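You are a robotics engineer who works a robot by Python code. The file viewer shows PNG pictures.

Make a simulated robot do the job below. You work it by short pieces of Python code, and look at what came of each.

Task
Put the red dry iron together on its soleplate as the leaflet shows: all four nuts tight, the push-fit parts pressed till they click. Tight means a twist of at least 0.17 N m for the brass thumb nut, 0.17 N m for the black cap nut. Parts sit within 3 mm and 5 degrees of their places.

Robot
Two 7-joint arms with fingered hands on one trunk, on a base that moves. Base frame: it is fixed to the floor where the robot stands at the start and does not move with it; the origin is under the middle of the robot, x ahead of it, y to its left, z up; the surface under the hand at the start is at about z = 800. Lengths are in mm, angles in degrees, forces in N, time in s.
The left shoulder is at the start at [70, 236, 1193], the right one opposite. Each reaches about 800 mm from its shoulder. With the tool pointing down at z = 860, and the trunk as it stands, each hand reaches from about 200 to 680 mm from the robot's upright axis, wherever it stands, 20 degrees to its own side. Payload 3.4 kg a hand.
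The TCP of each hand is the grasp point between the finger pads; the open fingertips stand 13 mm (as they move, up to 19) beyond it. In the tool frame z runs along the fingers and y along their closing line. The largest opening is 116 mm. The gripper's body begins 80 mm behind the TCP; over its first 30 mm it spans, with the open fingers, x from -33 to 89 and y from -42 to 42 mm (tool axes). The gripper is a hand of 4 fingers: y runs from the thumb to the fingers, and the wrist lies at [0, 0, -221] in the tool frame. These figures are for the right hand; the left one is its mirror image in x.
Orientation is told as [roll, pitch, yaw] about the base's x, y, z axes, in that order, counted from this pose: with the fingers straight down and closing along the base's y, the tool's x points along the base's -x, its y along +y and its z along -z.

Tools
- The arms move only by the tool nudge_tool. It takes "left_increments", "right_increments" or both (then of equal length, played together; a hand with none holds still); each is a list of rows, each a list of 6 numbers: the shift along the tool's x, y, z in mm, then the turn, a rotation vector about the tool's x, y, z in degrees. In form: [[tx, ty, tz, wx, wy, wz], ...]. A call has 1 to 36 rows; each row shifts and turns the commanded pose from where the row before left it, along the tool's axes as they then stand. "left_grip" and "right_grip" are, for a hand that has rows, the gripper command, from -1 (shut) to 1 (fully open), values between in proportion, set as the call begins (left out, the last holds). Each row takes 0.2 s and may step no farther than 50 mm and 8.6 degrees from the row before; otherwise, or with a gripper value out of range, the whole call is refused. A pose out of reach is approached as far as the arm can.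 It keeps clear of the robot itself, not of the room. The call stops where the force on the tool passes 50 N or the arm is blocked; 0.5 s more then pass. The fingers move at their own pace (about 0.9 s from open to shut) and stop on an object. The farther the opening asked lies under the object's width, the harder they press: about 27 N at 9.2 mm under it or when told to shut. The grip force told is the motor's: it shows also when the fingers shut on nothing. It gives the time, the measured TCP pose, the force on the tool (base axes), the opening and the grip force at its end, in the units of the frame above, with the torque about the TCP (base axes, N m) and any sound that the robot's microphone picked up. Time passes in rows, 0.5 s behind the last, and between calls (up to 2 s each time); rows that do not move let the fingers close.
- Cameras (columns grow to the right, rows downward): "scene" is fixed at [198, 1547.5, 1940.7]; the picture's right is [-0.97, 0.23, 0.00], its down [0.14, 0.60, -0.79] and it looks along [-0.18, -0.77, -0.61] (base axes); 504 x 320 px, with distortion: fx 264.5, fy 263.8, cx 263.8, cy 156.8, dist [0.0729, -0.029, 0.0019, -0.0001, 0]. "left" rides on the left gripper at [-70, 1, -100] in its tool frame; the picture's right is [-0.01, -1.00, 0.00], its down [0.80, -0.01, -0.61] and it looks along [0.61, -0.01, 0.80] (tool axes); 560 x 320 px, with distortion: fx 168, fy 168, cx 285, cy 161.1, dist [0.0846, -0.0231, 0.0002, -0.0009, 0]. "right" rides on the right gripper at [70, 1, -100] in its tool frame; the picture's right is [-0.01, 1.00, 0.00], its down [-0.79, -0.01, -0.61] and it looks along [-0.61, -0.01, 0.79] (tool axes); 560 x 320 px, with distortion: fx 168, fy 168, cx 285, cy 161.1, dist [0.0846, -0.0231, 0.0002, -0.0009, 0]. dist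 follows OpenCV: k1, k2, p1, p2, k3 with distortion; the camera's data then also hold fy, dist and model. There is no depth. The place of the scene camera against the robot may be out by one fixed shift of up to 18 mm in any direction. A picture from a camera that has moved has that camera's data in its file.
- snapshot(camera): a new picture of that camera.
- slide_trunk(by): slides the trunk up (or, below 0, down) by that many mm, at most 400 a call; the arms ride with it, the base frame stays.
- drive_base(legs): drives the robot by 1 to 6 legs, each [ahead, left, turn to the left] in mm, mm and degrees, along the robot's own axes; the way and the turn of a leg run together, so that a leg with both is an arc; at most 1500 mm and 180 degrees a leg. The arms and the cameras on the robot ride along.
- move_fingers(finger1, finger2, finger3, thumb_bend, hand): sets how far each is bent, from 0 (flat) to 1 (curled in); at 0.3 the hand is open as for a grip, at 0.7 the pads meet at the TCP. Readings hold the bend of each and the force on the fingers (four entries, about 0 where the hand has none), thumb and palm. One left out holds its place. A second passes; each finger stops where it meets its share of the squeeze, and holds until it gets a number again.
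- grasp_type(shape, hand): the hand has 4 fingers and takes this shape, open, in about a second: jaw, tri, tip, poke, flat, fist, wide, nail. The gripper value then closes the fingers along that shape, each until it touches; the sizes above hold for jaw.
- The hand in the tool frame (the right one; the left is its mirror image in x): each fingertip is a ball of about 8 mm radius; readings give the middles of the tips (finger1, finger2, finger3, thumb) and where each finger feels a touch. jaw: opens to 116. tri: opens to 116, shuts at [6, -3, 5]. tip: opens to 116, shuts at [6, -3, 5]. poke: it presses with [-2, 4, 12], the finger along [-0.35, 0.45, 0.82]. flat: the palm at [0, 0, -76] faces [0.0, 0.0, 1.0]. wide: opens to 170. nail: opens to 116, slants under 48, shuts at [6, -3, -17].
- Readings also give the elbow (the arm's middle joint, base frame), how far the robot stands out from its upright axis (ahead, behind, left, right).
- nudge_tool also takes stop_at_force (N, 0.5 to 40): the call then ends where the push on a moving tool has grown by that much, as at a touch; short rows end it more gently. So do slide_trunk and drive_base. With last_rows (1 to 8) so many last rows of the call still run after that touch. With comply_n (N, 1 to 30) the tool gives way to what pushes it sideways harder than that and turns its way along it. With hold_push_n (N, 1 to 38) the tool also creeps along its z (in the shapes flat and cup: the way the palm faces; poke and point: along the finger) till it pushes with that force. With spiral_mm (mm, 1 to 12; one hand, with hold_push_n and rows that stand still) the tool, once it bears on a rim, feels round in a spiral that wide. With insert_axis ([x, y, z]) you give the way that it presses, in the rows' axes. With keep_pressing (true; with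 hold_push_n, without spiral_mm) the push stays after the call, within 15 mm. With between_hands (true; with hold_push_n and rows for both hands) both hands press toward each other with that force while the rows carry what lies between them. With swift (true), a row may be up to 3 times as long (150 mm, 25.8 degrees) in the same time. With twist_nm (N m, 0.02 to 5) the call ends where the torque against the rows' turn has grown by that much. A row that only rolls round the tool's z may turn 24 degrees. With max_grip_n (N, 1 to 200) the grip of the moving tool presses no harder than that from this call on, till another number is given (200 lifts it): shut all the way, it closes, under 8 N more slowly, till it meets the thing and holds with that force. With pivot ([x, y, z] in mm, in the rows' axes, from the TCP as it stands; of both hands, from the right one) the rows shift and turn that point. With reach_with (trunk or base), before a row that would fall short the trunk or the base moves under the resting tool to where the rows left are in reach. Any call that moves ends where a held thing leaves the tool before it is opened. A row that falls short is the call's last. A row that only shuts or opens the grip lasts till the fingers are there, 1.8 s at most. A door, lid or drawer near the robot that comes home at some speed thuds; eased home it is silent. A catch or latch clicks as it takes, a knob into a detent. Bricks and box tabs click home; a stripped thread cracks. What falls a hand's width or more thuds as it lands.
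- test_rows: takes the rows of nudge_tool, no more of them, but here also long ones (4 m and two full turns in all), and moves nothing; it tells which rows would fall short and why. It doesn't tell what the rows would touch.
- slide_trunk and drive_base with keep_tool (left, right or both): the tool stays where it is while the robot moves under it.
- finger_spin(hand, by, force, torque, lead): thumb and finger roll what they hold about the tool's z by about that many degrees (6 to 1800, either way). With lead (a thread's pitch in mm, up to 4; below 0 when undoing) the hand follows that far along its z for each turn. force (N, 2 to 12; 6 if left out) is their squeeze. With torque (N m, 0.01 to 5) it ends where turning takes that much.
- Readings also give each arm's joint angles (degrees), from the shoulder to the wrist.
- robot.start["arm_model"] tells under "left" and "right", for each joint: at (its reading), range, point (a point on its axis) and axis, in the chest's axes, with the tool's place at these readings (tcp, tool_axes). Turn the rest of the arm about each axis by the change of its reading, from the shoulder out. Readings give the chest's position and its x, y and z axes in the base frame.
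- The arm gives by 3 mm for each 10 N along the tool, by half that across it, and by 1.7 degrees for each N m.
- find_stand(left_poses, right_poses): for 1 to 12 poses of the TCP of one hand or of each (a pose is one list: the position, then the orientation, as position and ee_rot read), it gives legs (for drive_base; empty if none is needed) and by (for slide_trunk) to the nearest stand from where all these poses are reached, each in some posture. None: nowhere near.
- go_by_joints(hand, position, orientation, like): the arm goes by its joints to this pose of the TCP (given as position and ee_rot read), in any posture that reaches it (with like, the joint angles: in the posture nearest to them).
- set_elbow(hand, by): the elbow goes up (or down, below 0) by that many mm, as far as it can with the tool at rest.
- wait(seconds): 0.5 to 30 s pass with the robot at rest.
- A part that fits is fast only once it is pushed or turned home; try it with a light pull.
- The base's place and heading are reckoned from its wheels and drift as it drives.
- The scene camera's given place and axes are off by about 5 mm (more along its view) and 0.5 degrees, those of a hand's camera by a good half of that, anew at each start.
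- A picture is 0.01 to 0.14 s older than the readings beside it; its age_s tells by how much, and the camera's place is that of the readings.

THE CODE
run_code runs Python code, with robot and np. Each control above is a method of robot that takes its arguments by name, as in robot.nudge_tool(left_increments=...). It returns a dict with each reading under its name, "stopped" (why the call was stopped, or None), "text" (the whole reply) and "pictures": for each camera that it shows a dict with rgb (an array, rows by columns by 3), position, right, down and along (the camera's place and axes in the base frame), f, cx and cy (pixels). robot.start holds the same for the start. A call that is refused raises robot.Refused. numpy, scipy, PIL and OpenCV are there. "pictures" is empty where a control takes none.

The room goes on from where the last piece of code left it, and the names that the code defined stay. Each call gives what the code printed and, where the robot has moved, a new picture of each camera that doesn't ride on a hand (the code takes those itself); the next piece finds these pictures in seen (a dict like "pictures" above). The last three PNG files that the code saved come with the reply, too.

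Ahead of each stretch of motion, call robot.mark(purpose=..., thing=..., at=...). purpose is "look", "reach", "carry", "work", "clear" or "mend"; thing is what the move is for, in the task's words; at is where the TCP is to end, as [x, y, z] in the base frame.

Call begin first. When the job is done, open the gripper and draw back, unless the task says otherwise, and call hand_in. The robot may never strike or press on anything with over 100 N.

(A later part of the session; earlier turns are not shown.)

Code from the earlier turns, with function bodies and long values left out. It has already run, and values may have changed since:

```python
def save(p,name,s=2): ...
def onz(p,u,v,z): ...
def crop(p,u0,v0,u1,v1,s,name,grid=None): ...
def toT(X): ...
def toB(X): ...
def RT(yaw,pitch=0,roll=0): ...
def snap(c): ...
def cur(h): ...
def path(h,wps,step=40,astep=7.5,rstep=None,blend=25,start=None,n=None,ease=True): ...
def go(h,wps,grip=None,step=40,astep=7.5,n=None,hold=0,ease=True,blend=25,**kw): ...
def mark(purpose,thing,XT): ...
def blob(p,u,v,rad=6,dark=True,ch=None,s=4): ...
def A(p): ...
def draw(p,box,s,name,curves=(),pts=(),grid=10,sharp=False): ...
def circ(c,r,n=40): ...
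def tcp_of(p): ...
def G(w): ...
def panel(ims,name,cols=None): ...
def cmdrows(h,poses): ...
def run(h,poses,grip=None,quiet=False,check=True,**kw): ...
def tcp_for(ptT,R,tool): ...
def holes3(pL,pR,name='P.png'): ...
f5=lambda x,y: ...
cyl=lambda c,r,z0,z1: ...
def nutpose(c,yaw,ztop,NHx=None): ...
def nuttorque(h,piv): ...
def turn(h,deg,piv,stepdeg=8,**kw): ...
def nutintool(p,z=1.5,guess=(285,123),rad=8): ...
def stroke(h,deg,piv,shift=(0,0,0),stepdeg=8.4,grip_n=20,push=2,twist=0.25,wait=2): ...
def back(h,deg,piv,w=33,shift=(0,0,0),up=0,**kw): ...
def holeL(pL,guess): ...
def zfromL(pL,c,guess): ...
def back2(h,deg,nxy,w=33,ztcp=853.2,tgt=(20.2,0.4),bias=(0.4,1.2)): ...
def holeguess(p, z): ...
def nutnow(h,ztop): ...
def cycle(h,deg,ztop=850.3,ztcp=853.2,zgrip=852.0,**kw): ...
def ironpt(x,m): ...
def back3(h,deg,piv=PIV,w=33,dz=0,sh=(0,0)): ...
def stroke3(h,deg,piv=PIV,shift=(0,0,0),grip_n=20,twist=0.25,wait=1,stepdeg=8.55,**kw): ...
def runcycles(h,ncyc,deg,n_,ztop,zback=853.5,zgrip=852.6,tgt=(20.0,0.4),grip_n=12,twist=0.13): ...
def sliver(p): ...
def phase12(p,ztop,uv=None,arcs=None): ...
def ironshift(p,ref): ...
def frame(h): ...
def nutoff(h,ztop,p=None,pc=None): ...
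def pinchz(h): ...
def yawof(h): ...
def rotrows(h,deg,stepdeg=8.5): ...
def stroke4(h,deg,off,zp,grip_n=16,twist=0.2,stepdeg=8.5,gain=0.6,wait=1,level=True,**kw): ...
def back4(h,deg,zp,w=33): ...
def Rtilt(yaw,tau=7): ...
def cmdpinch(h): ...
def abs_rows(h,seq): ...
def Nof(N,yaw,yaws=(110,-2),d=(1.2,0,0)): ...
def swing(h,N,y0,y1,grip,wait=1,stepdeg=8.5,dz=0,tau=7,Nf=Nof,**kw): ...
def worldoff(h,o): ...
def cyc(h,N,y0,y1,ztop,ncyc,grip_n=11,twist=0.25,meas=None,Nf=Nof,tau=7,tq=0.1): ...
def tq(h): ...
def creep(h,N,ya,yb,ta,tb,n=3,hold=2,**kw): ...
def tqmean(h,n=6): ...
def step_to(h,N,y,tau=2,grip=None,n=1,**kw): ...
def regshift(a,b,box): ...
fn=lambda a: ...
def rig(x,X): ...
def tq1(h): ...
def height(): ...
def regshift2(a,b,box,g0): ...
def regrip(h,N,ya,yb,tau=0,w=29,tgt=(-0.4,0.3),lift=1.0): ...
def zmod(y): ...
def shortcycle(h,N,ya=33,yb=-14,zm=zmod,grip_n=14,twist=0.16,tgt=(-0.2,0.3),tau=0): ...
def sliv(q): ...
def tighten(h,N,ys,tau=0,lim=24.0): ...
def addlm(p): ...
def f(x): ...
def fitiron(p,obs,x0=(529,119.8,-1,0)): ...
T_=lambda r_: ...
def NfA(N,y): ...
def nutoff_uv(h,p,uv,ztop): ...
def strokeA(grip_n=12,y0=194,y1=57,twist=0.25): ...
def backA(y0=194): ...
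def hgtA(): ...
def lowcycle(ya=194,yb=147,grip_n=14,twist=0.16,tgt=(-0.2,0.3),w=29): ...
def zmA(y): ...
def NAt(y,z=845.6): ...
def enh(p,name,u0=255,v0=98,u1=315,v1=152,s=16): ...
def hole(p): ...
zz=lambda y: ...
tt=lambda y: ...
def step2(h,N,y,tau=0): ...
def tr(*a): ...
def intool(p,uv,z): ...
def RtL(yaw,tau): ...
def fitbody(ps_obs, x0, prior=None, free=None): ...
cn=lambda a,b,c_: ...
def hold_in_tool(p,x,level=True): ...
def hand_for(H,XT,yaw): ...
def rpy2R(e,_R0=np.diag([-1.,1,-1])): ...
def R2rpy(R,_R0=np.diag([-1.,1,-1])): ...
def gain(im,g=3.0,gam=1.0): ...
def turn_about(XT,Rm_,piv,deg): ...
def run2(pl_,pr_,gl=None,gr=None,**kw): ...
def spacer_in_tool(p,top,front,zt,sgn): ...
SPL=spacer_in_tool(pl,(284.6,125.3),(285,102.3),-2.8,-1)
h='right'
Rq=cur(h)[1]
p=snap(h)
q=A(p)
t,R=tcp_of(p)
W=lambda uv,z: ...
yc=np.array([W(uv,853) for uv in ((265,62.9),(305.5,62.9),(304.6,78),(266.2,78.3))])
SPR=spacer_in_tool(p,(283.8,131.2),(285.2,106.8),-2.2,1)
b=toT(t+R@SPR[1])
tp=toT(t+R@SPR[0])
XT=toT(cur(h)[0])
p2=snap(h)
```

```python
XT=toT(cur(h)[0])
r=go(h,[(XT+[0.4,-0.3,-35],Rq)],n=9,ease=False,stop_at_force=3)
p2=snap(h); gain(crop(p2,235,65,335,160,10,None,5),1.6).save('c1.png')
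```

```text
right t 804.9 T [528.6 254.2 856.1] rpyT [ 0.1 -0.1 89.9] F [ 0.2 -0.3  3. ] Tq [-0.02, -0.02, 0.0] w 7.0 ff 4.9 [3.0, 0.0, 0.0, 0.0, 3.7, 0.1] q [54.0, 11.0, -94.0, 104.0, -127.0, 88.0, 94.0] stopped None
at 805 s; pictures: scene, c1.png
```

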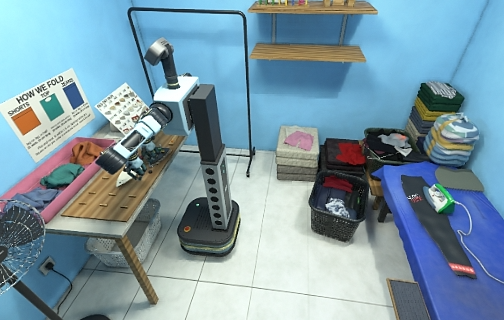

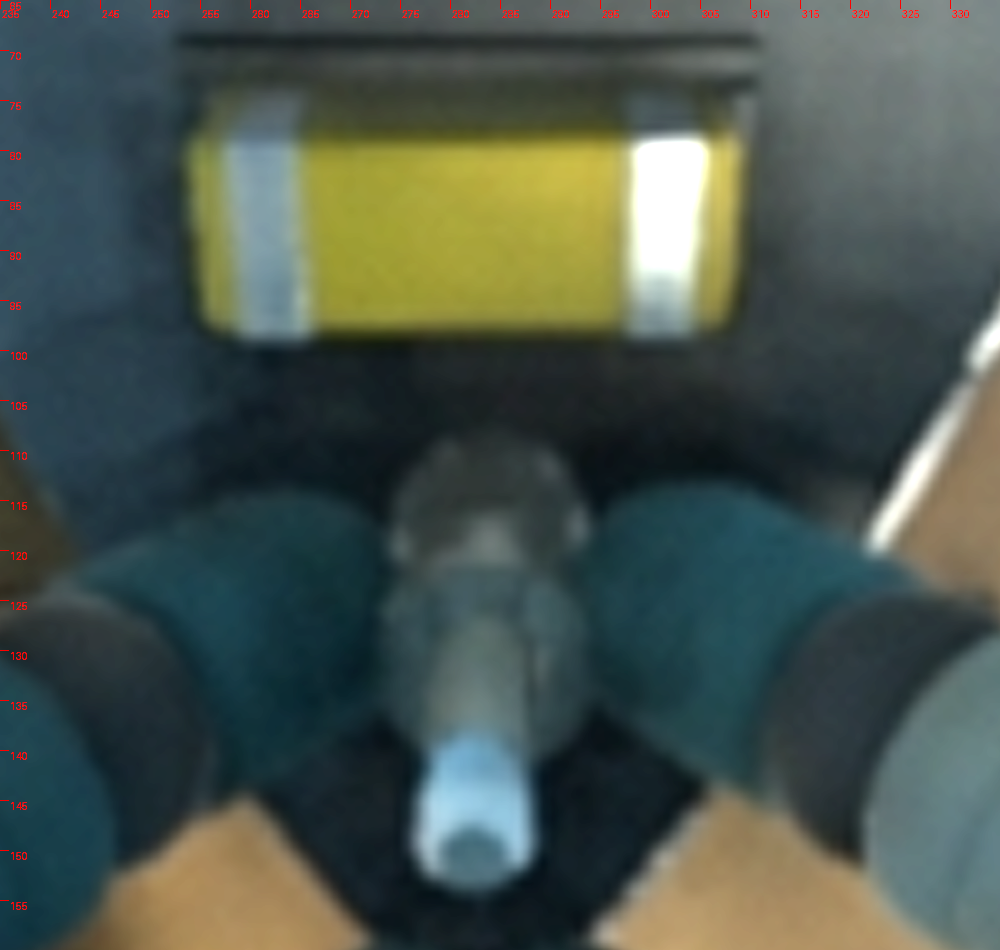

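```python
XT=toT(cur(h)[0])
r=go(h,[(XT+[0,0,-1.8],Rq)],n=2,hold=1,ease=False)
p2=snap(h); gain(crop(p2,235,65,335,160,10,None,5),1.6).save('c1.png')
```

```text
right t 805.8 T [529.6 253.7 853.5] rpyT [ 0.   0.  89.8] F [-0.2 -0.2  4.8] Tq [-0.11, 0.0, 0.0] w 7.8 ff 9.0 [9.1, 0.0, 0.1, 0.0, 9.3, 0.0] q [54.0, 11.0, -94.0, 103.0, -128.0, 88.0, 94.0] stopped None
at 806 s; pictures: scene, c1.png
```

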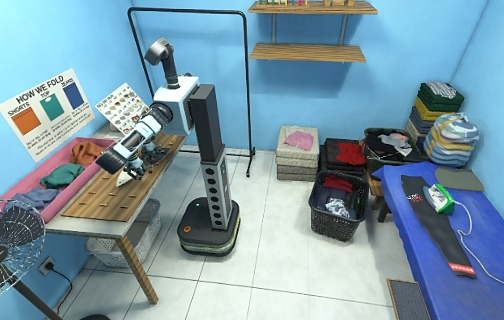

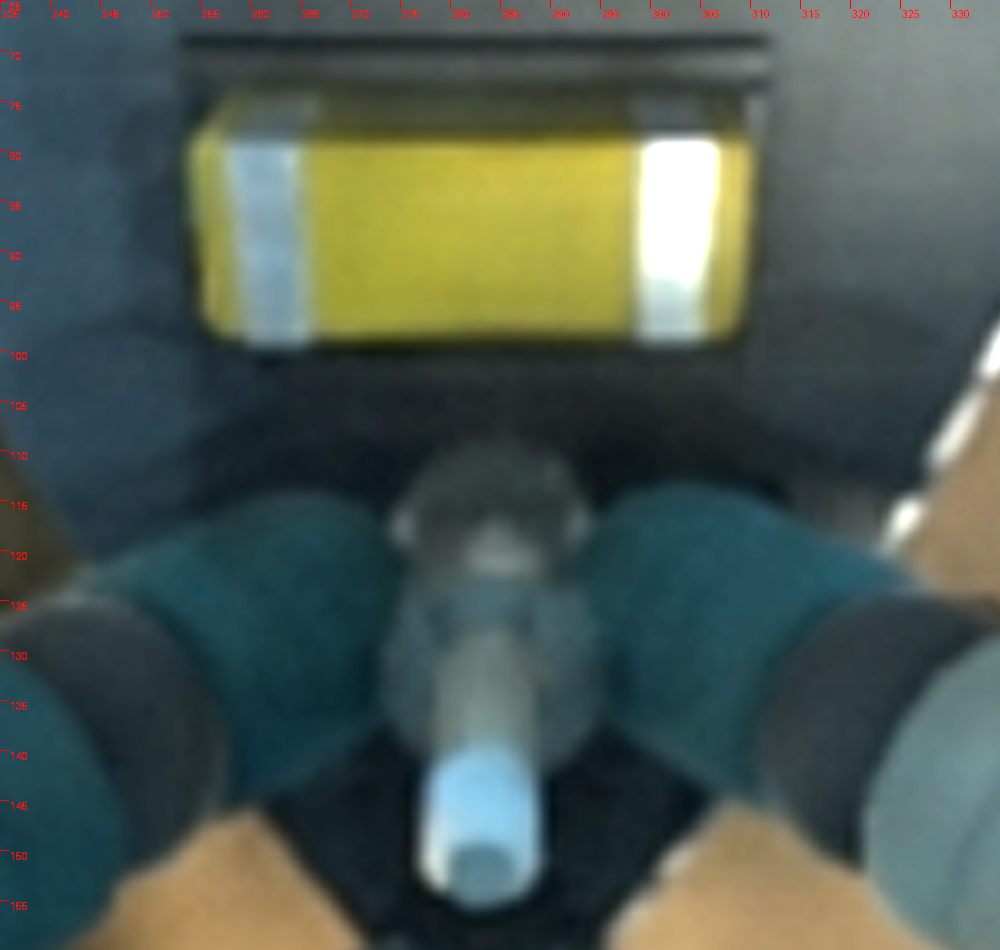

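```python
XT=toT(cur(h)[0])
mark('clear','white spacer',XT+[0,0,52])
r=run(h,[(toB(XT+[0,0,1.5]),Rq)]+path(h,[(XT+[0,0,52],Rq,16)]),grip=G(28))
mark('reach','steel cover',[745,110,935])
r=go(h,[(np.array([640,200,925.]),RT(90)),(np.array([745,110,935.]),RT(89))],grip=1)
pC=snap(h); save(pC,'pR.png',3)
Rl=RT(90); Xl=tcp_for([529.3,118.5,898],Rl,SPL[1]); print(Xl)
ps=path('left',[(np.array([520,400,925.]),Rl),(Xl+[0,30,6],Rl),(Xl,Rl),(Xl-[0,0,64],Rl)]); print(robot.test_rows(left_increments=cmdrows('left',ps))['text'][:300])
```

```text
right t 807.4 T [527.9 253.  905.8] rpyT [ 0.1 -0.1 89.8] F [-0.1 -0.1  0.4] Tq [-0.01, 0.02, 0.02] w 27.4 ff 0.0 [0.0, 0.0, 0.1, 0.0, 0.0, 0.1] q [57.0, 12.0, -90.0, 110.0, -123.0, 94.0, 97.0] stopped None
right t 809.6 T [743.5 111.8 934. ] rpyT [ 0.  -0.3 89. ] F [-0.4 -1.1  0. ] Tq [0.0, 0.0, -0.04] w 116.0 ff 0.1 [0.0, 0.1, 0.0, 0.0, 0.0, 0.0] q [67.0, 27.0, -79.0, 84.0, -110.0, 88.0, 56.0] stopped None
[530.7  99.7 918.2]
every row is in reach
left fingertips at the last pose, as now bent (base frame): [[526.0, -70.0, 848.0], [519.0, -108.0, 849.0], [531.0, -112.0, 849.0], [548.0, -79.0, 849.0]]
at 810 s; pictures: scene, pR.png
```

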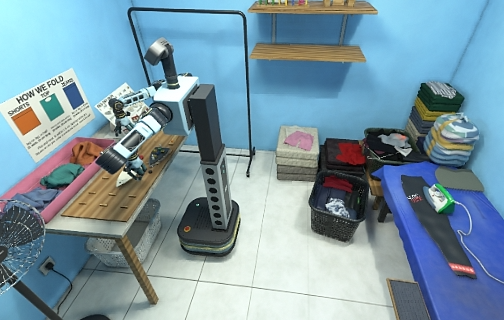

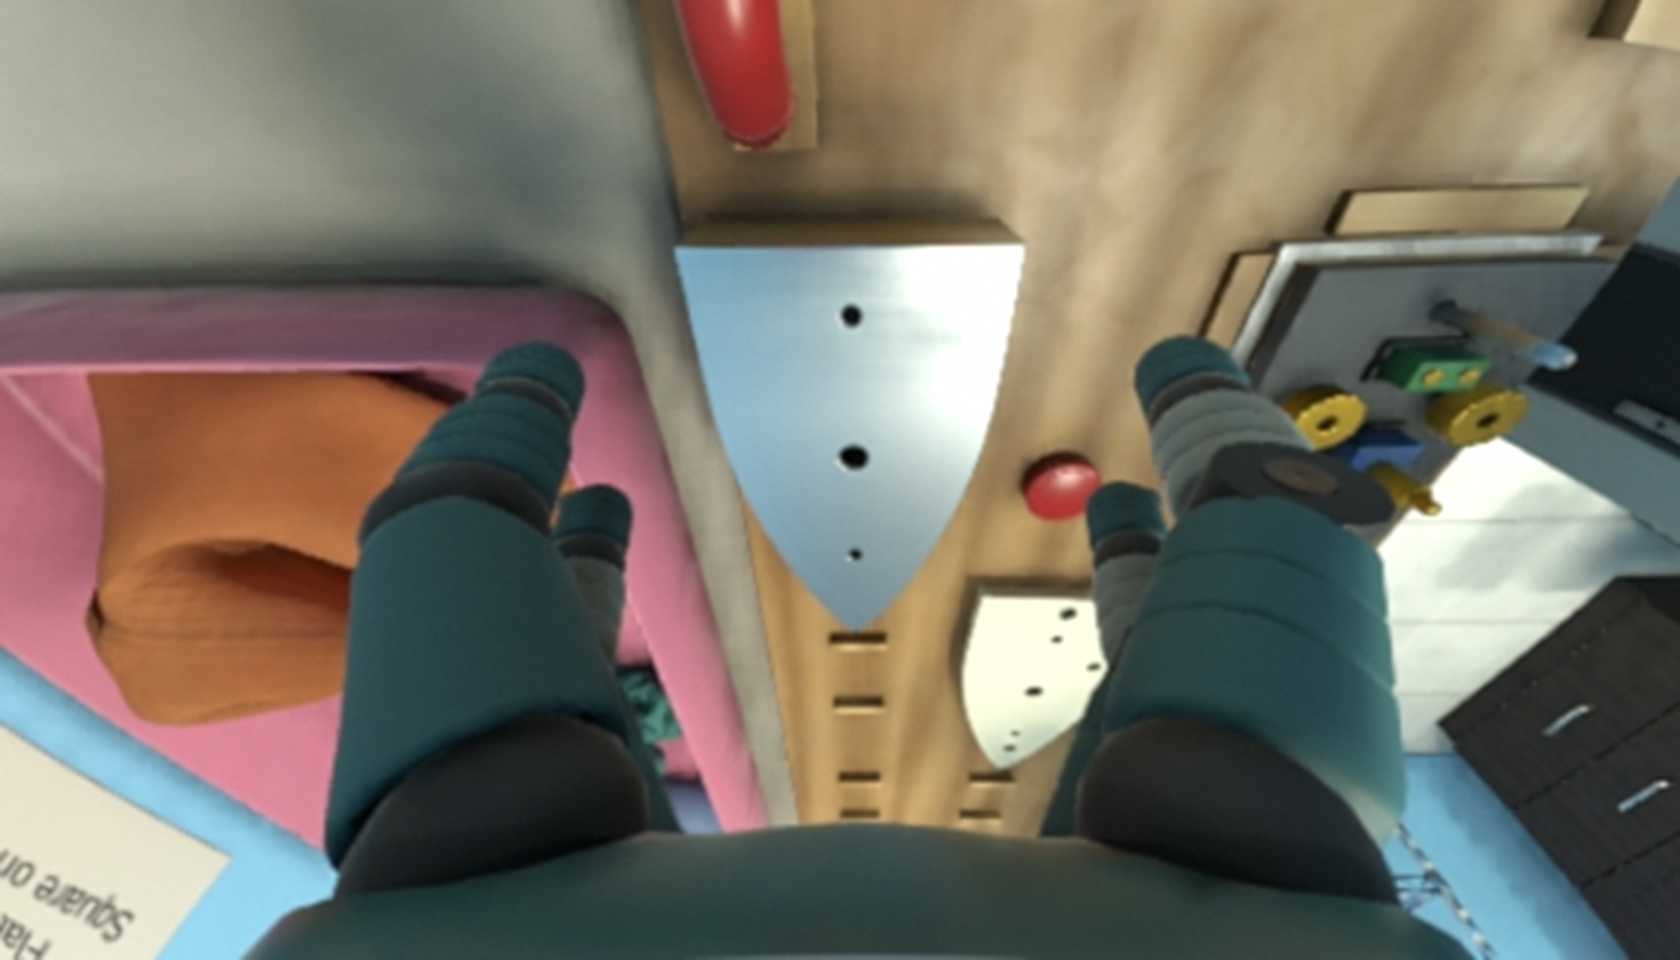

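```python
h='left'; Xl=tcp_for([529.3,118.5,891],Rl,SPL[1])
mark('carry','white spacer',Xl-[0,0,56])
r=go(h,[(np.array([520,400,922.]),Rl),(Xl+[0,35,10],Rl),(Xl,Rl)])
p=snap(h); pr=snap('right'); save(p,'pL.png',3); panel([gain(crop(p,255,60,315,150,10,None,5),1.6),gain(crop(pr,470,75,560,165,10,None,5),1.3)],'c1.png',2)
```

```text
left t 813.1 T [531.7  97.8 911.8] rpyT [ 0.   0.  89.9] F [-0.5 -0.4  0.4] Tq [-0.01, 0.02, 0.01] w 5.5 ff 8.7 [8.3, 0.0, 0.1, 0.1, 8.3, 0.1] q [61.0, -4.0, -92.0, 94.0, -119.0, 92.0, 98.0] stopped None
at 813 s; pictures: scene, pL.png, c1.png
```

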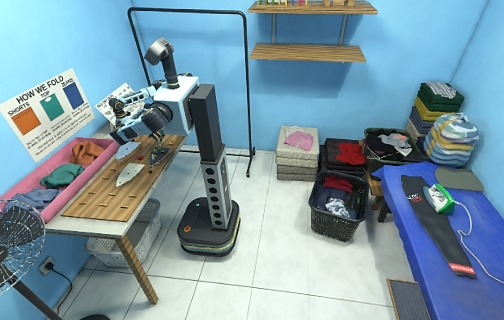

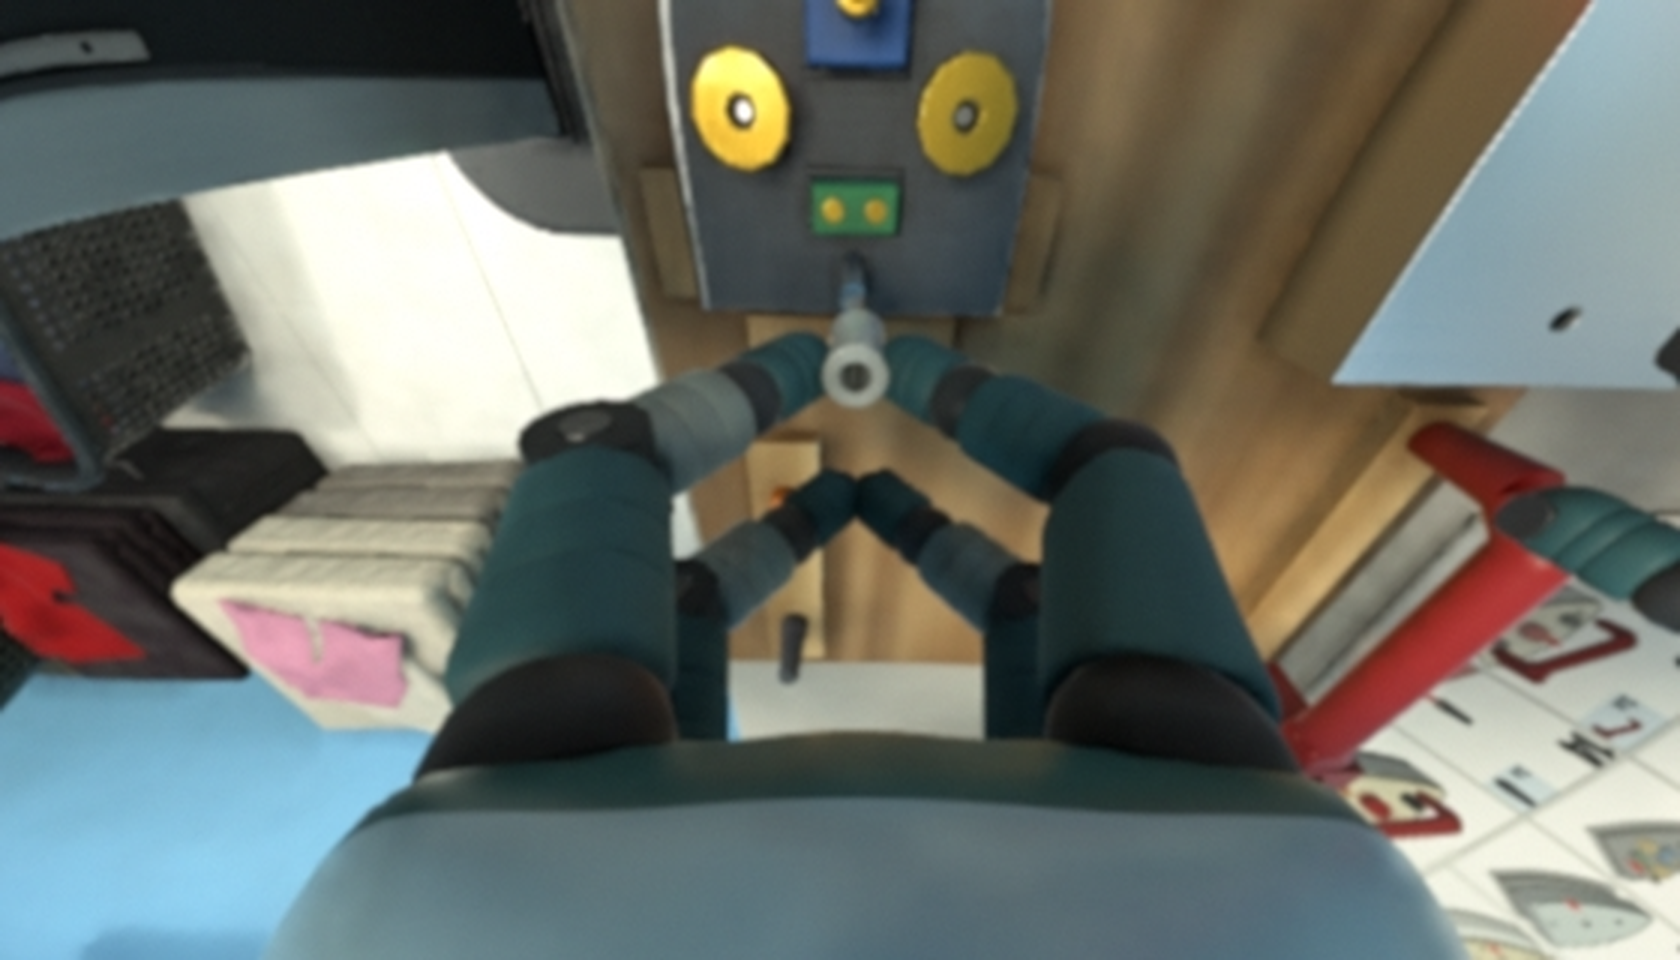

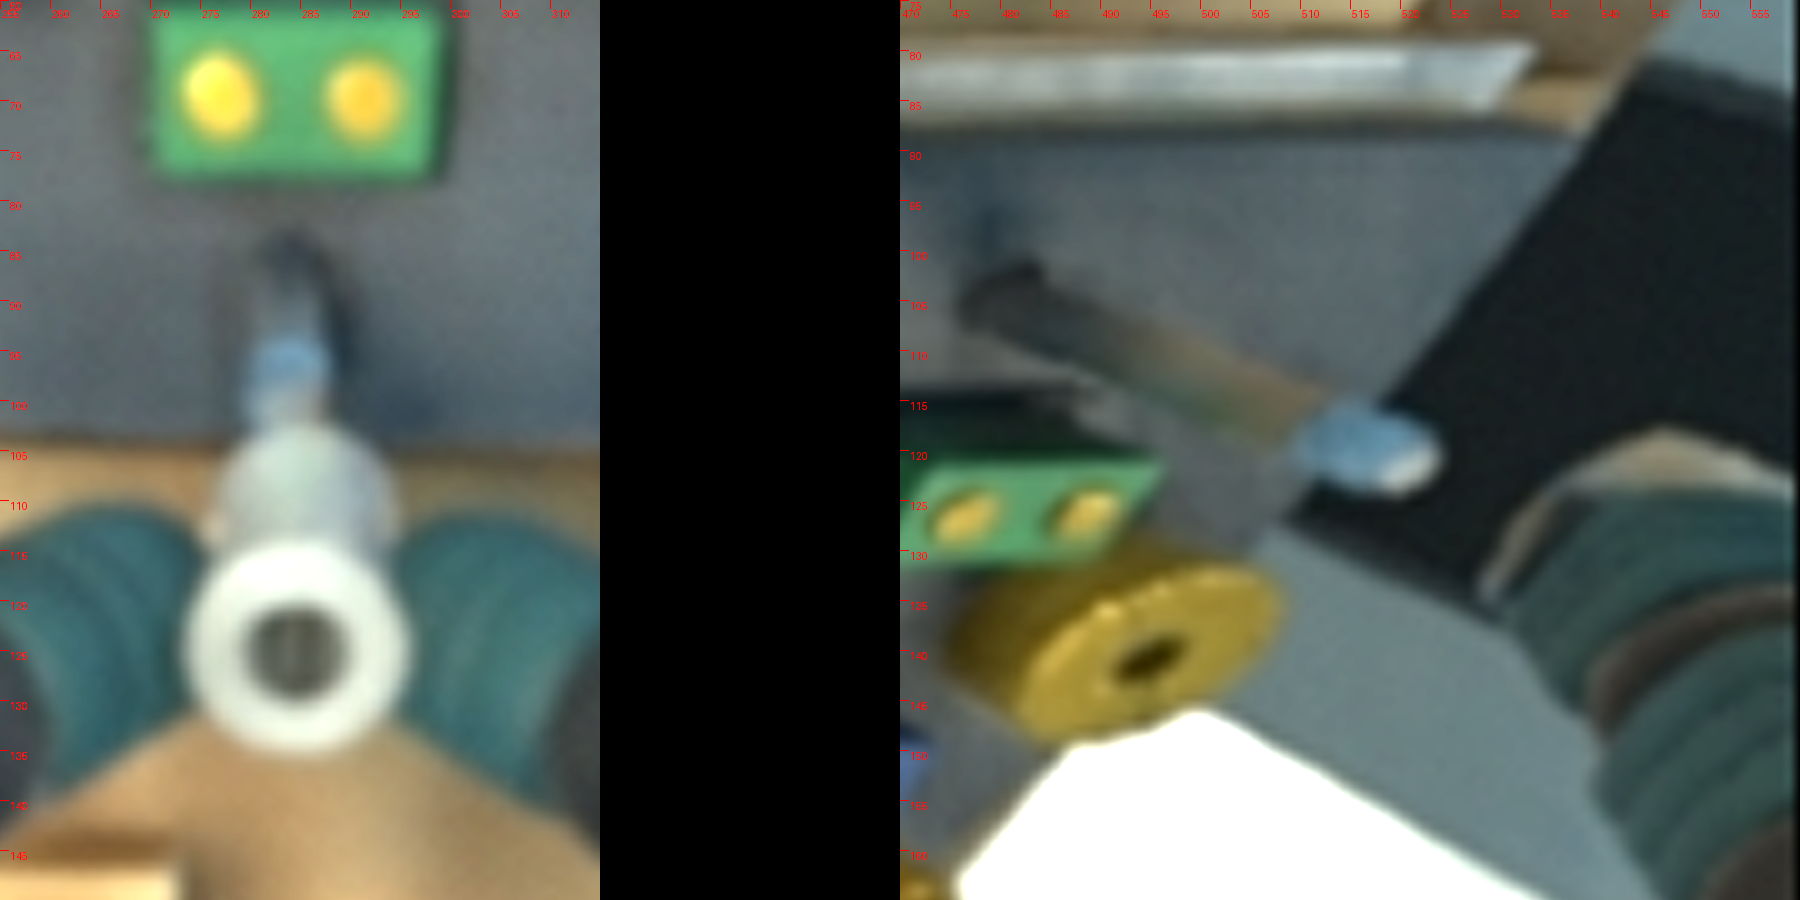

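```python
q=A(p); t,R=tcp_of(p); W=lambda uv,z: toT(onz(q,*uv,z))
uA,uB=blob(p,247.5,37,5,dark=False),blob(p,321.5,38.5,5,dark=False); a,b=W(uA,845.3),W(uB,845.3); e=(b-a)/np.linalg.norm(b-a); print(a,b,np.linalg.norm(b-a),'R',(a+b)/2+37.9*np.array([e[1],-e[0],0]))
g1,g2=W((277,69.5),853.5),W((291.3,69.8),853.5); print('green',(g1+g2)/2,'R',(g1+g2)/2-[0.3,16.5,0])
print('foot front',W((284,83.3),835),'band front',W((284,93.8),870.8),'tip',W((283.8,103),878.8))
SPL=spacer_in_tool(p,(284.6,125.2),(285.3,102.5),-2.8,-1); print(SPL,toT(t+R@SPL[0]),toT(t+R@SPL[1]))
```

```text
[503.3 158.4 845.3] [558.8 158.1 845.3] 55.54373954863053 R [530.9 120.4 845.3]
green [531.4 137.7 853.5] R [531.1 121.2 853.5]
foot front [531.3 123.1 835. ] band front [531.5 123.5 870.8] tip [531.4 118.8 878.8]
(array([-19.1,   1.5,  -2.8]), array([-18.6,   1.1,  20.2])) [532.2 116.9 914.7] [532.5 116.5 891.7]
at 813 s; pictures: none, as the robot has not moved
```

```python
XT=toT(cur(h)[0]); Rq=cur(h)[1]
r=go(h,[(XT+[-1.1,3.4,-8],Rq)],n=4)
p=snap(h); pr=snap('right'); panel([gain(crop(p,255,60,315,150,10,None,5),1.6),gain(crop(pr,470,75,560,165,10,None,5),1.3)],'c1.png',2)
```

```text
left t 814.3 T [528.7 101.2 902.9] rpyT [ 0.   0.  89.9] F [-0.5 -0.5  1.4] Tq [-0.0, 0.03, -0.01] w 5.5 ff 9.0 [8.3, 0.0, 0.0, 0.1, 8.2, 0.0] q [60.0, -3.0, -93.0, 95.0, -120.0, 91.0, 98.0] stopped None
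at 814 s; pictures: scene, c1.png
```

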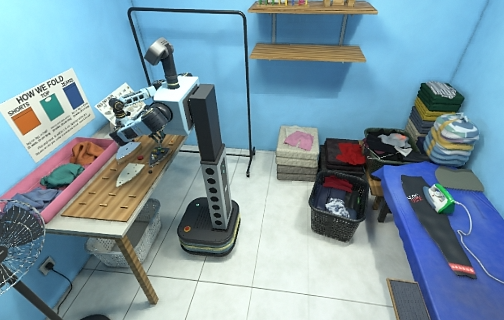

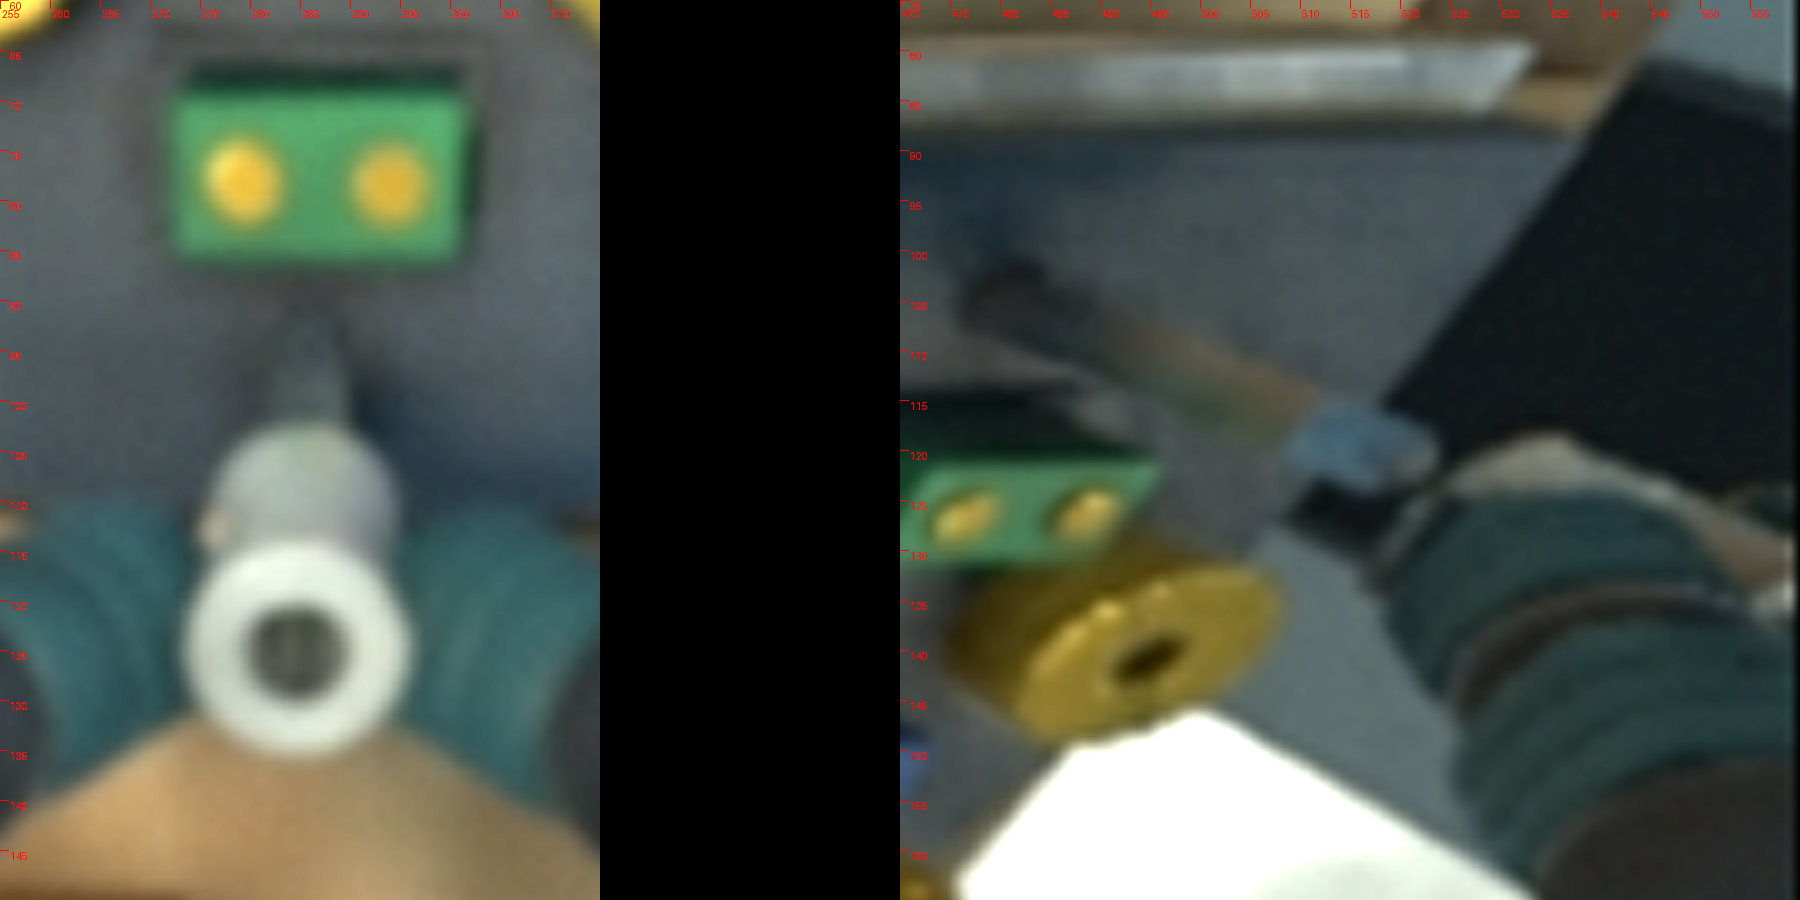

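```python
q=A(p); t,R=tcp_of(p); W=lambda uv,z: toT(onz(q,*uv,z))
g1,g2=W((279.2,78.1),853.5),W((294,78.6),853.5); Rr_=(g1+g2)/2-[0.2,17.0,0]; print('green',(g1+g2)/2,'R',Rr_,'mid',W((286.3,99),858))
SPL=spacer_in_tool(p,(284.6,125.2),(285.3,102.3),-2.8,-1); b=toT(t+R@SPL[1]); print(toT(t+R@SPL[0]),b)
qr=A(pr); tipR=toT(onz(qr,520.6,122,878.8)); print('tip from right',tipR)
cs_=[circ(np.r_[tipR[:2],z],rr) for z,rr in ((878.8,2),(b[2],7),(b[2]+23,7))]
draw(qr,np.array([500,100,560,150]),16,'c1.png',curves=cs_,grid=5)
```

```text
green [531.6 137.8 853.5] R [531.4 120.8 853.5] mid [531.5 123.1 858. ]
[530.3 121.6 905.4] [530.6 121.4 882.4]
tip from right [529.9 118.5 878.8]
at 814 s; pictures: c1.png
```

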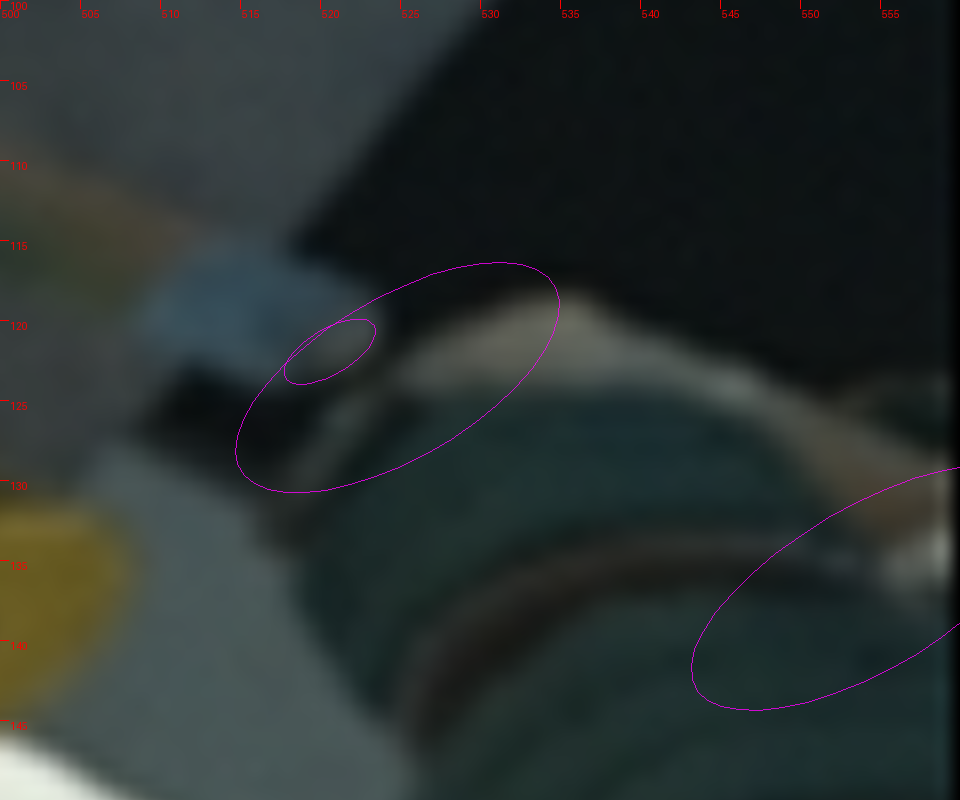

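```python
XT=toT(cur(h)[0])
r=go(h,[(XT+[0.7,-0.4,-2],Rq),(XT+[0.7,-0.4,-17],Rq)],n=6,ease=False,stop_at_force=2.5,blend=1)
p2=snap(h); uv=blob(p2,284.6,125.2,6); print(uv)
if not r['stopped']:
    XT=toT(cur(h)[0]); r=go(h,[(XT+[0,0,-34],Rq)],n=9,ease=False,stop_at_force=3.5)
p3=snap(h); panel([gain(crop(x_,245,75,325,160,10,None,5),1.6) for x_ in (p2,p3)],'c1.png',2)
```

```text
left t 816.2 T [531.2 100.5 884.5] rpyT [ 0.   0.  89.9] F [-0.1 -1.4 -0.2] Tq [0.0, 0.0, 0.02] w 5.5 ff 8.8 [8.5, 0.0, 0.0, 0.1, 8.5, 0.0] q [59.0, -3.0, -94.0, 93.0, -121.0, 89.0, 97.0] stopped None
(284.52214515586724, 124.88636533089415)
left t 818.8 T [529.6 100.7 852.6] rpyT [ 0.  -0.2 89.9] F [0.2 0.1 0.6] Tq [0.01, 0.03, 0.05] w 5.4 ff 8.8 [9.3, 0.0, 0.1, 0.0, 9.3, 0.0] q [56.0, -3.0, -97.0, 89.0, -124.0, 86.0, 96.0] stopped stopped in row 9 (left hand): the force on the tool changed by as much as was asked; the commanded pose now lies on the row's line, as far along as the tool got
at 819 s; pictures: scene, c1.png
```

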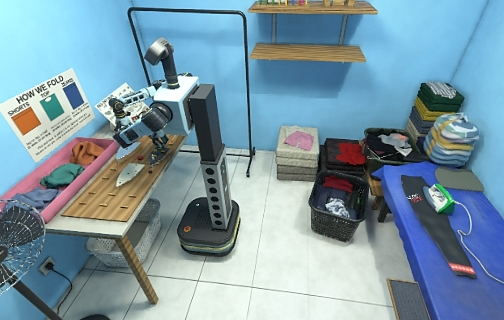

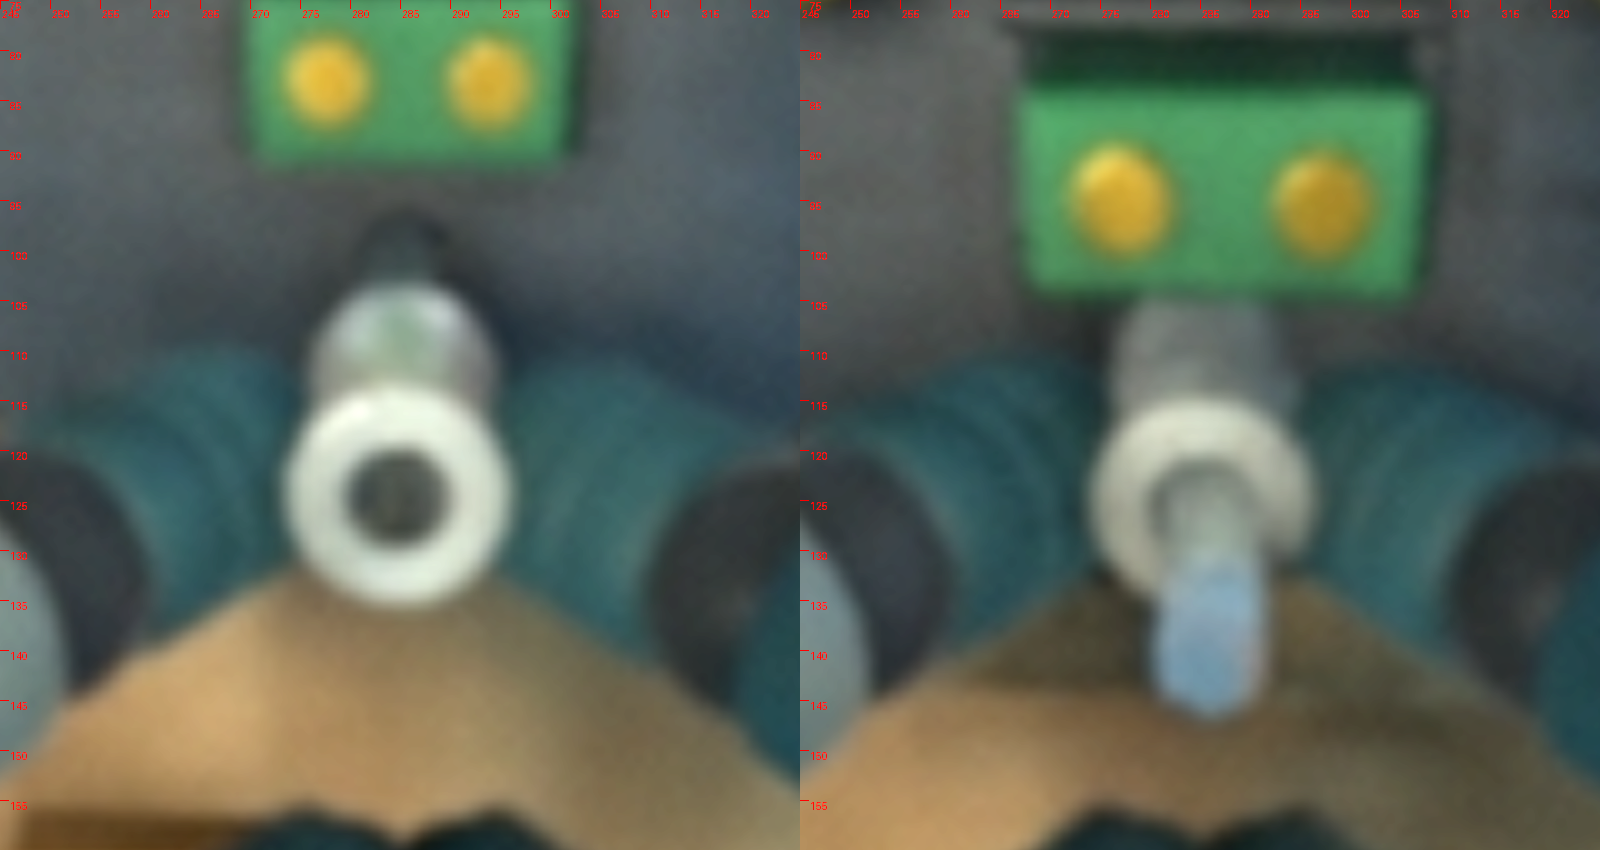

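```python
XT=toT(cur(h)[0])
mark('clear','white spacer',XT+[0,0,55])
r=run(h,[cur(h)]+path(h,[(XT+[0,0,56],Rq,16)]),grip=G(28))
pI1=snap(h)
mark('reach','white top plate',[623,365,915])
r=go(h,[(np.array([560,200,918.]),RT(89)),(np.array([623,365,915.]),RT(86))],grip=1)
pW=snap(h); save(pW,'pL.png',3); save(pI1,'c1.png',3); pC=snap('right'); save(pC,'pR.png',3)
```

```text
left t 821.4 T [528.8 102.  909.1] rpyT [-0.  -0.1 89.9] F [-0.4 -0.4  0.4] Tq [-0.01, -0.01, -0.01] w 27.9 ff 0.0 [0.1, 0.0, 0.0, 0.1, 0.1, 0.0] q [61.0, -3.0, -92.0, 96.0, -119.0, 92.0, 98.0] stopped None
left t 824.4 T [622.5 364.2 915.4] rpyT [ 0.   0.2 86.1] F [ 0.2 -0.   0.6] Tq [0.05, 0.01, 0.01] w 116.1 ff 0.0 [0.0, 0.1, 0.0, 0.1, 0.0, 0.0] q [64.0, 49.0, -87.0, 118.0, -112.0, 83.0, 66.0] stopped None
at 824 s; pictures: scene, pL.png, c1.png, pR.png
```

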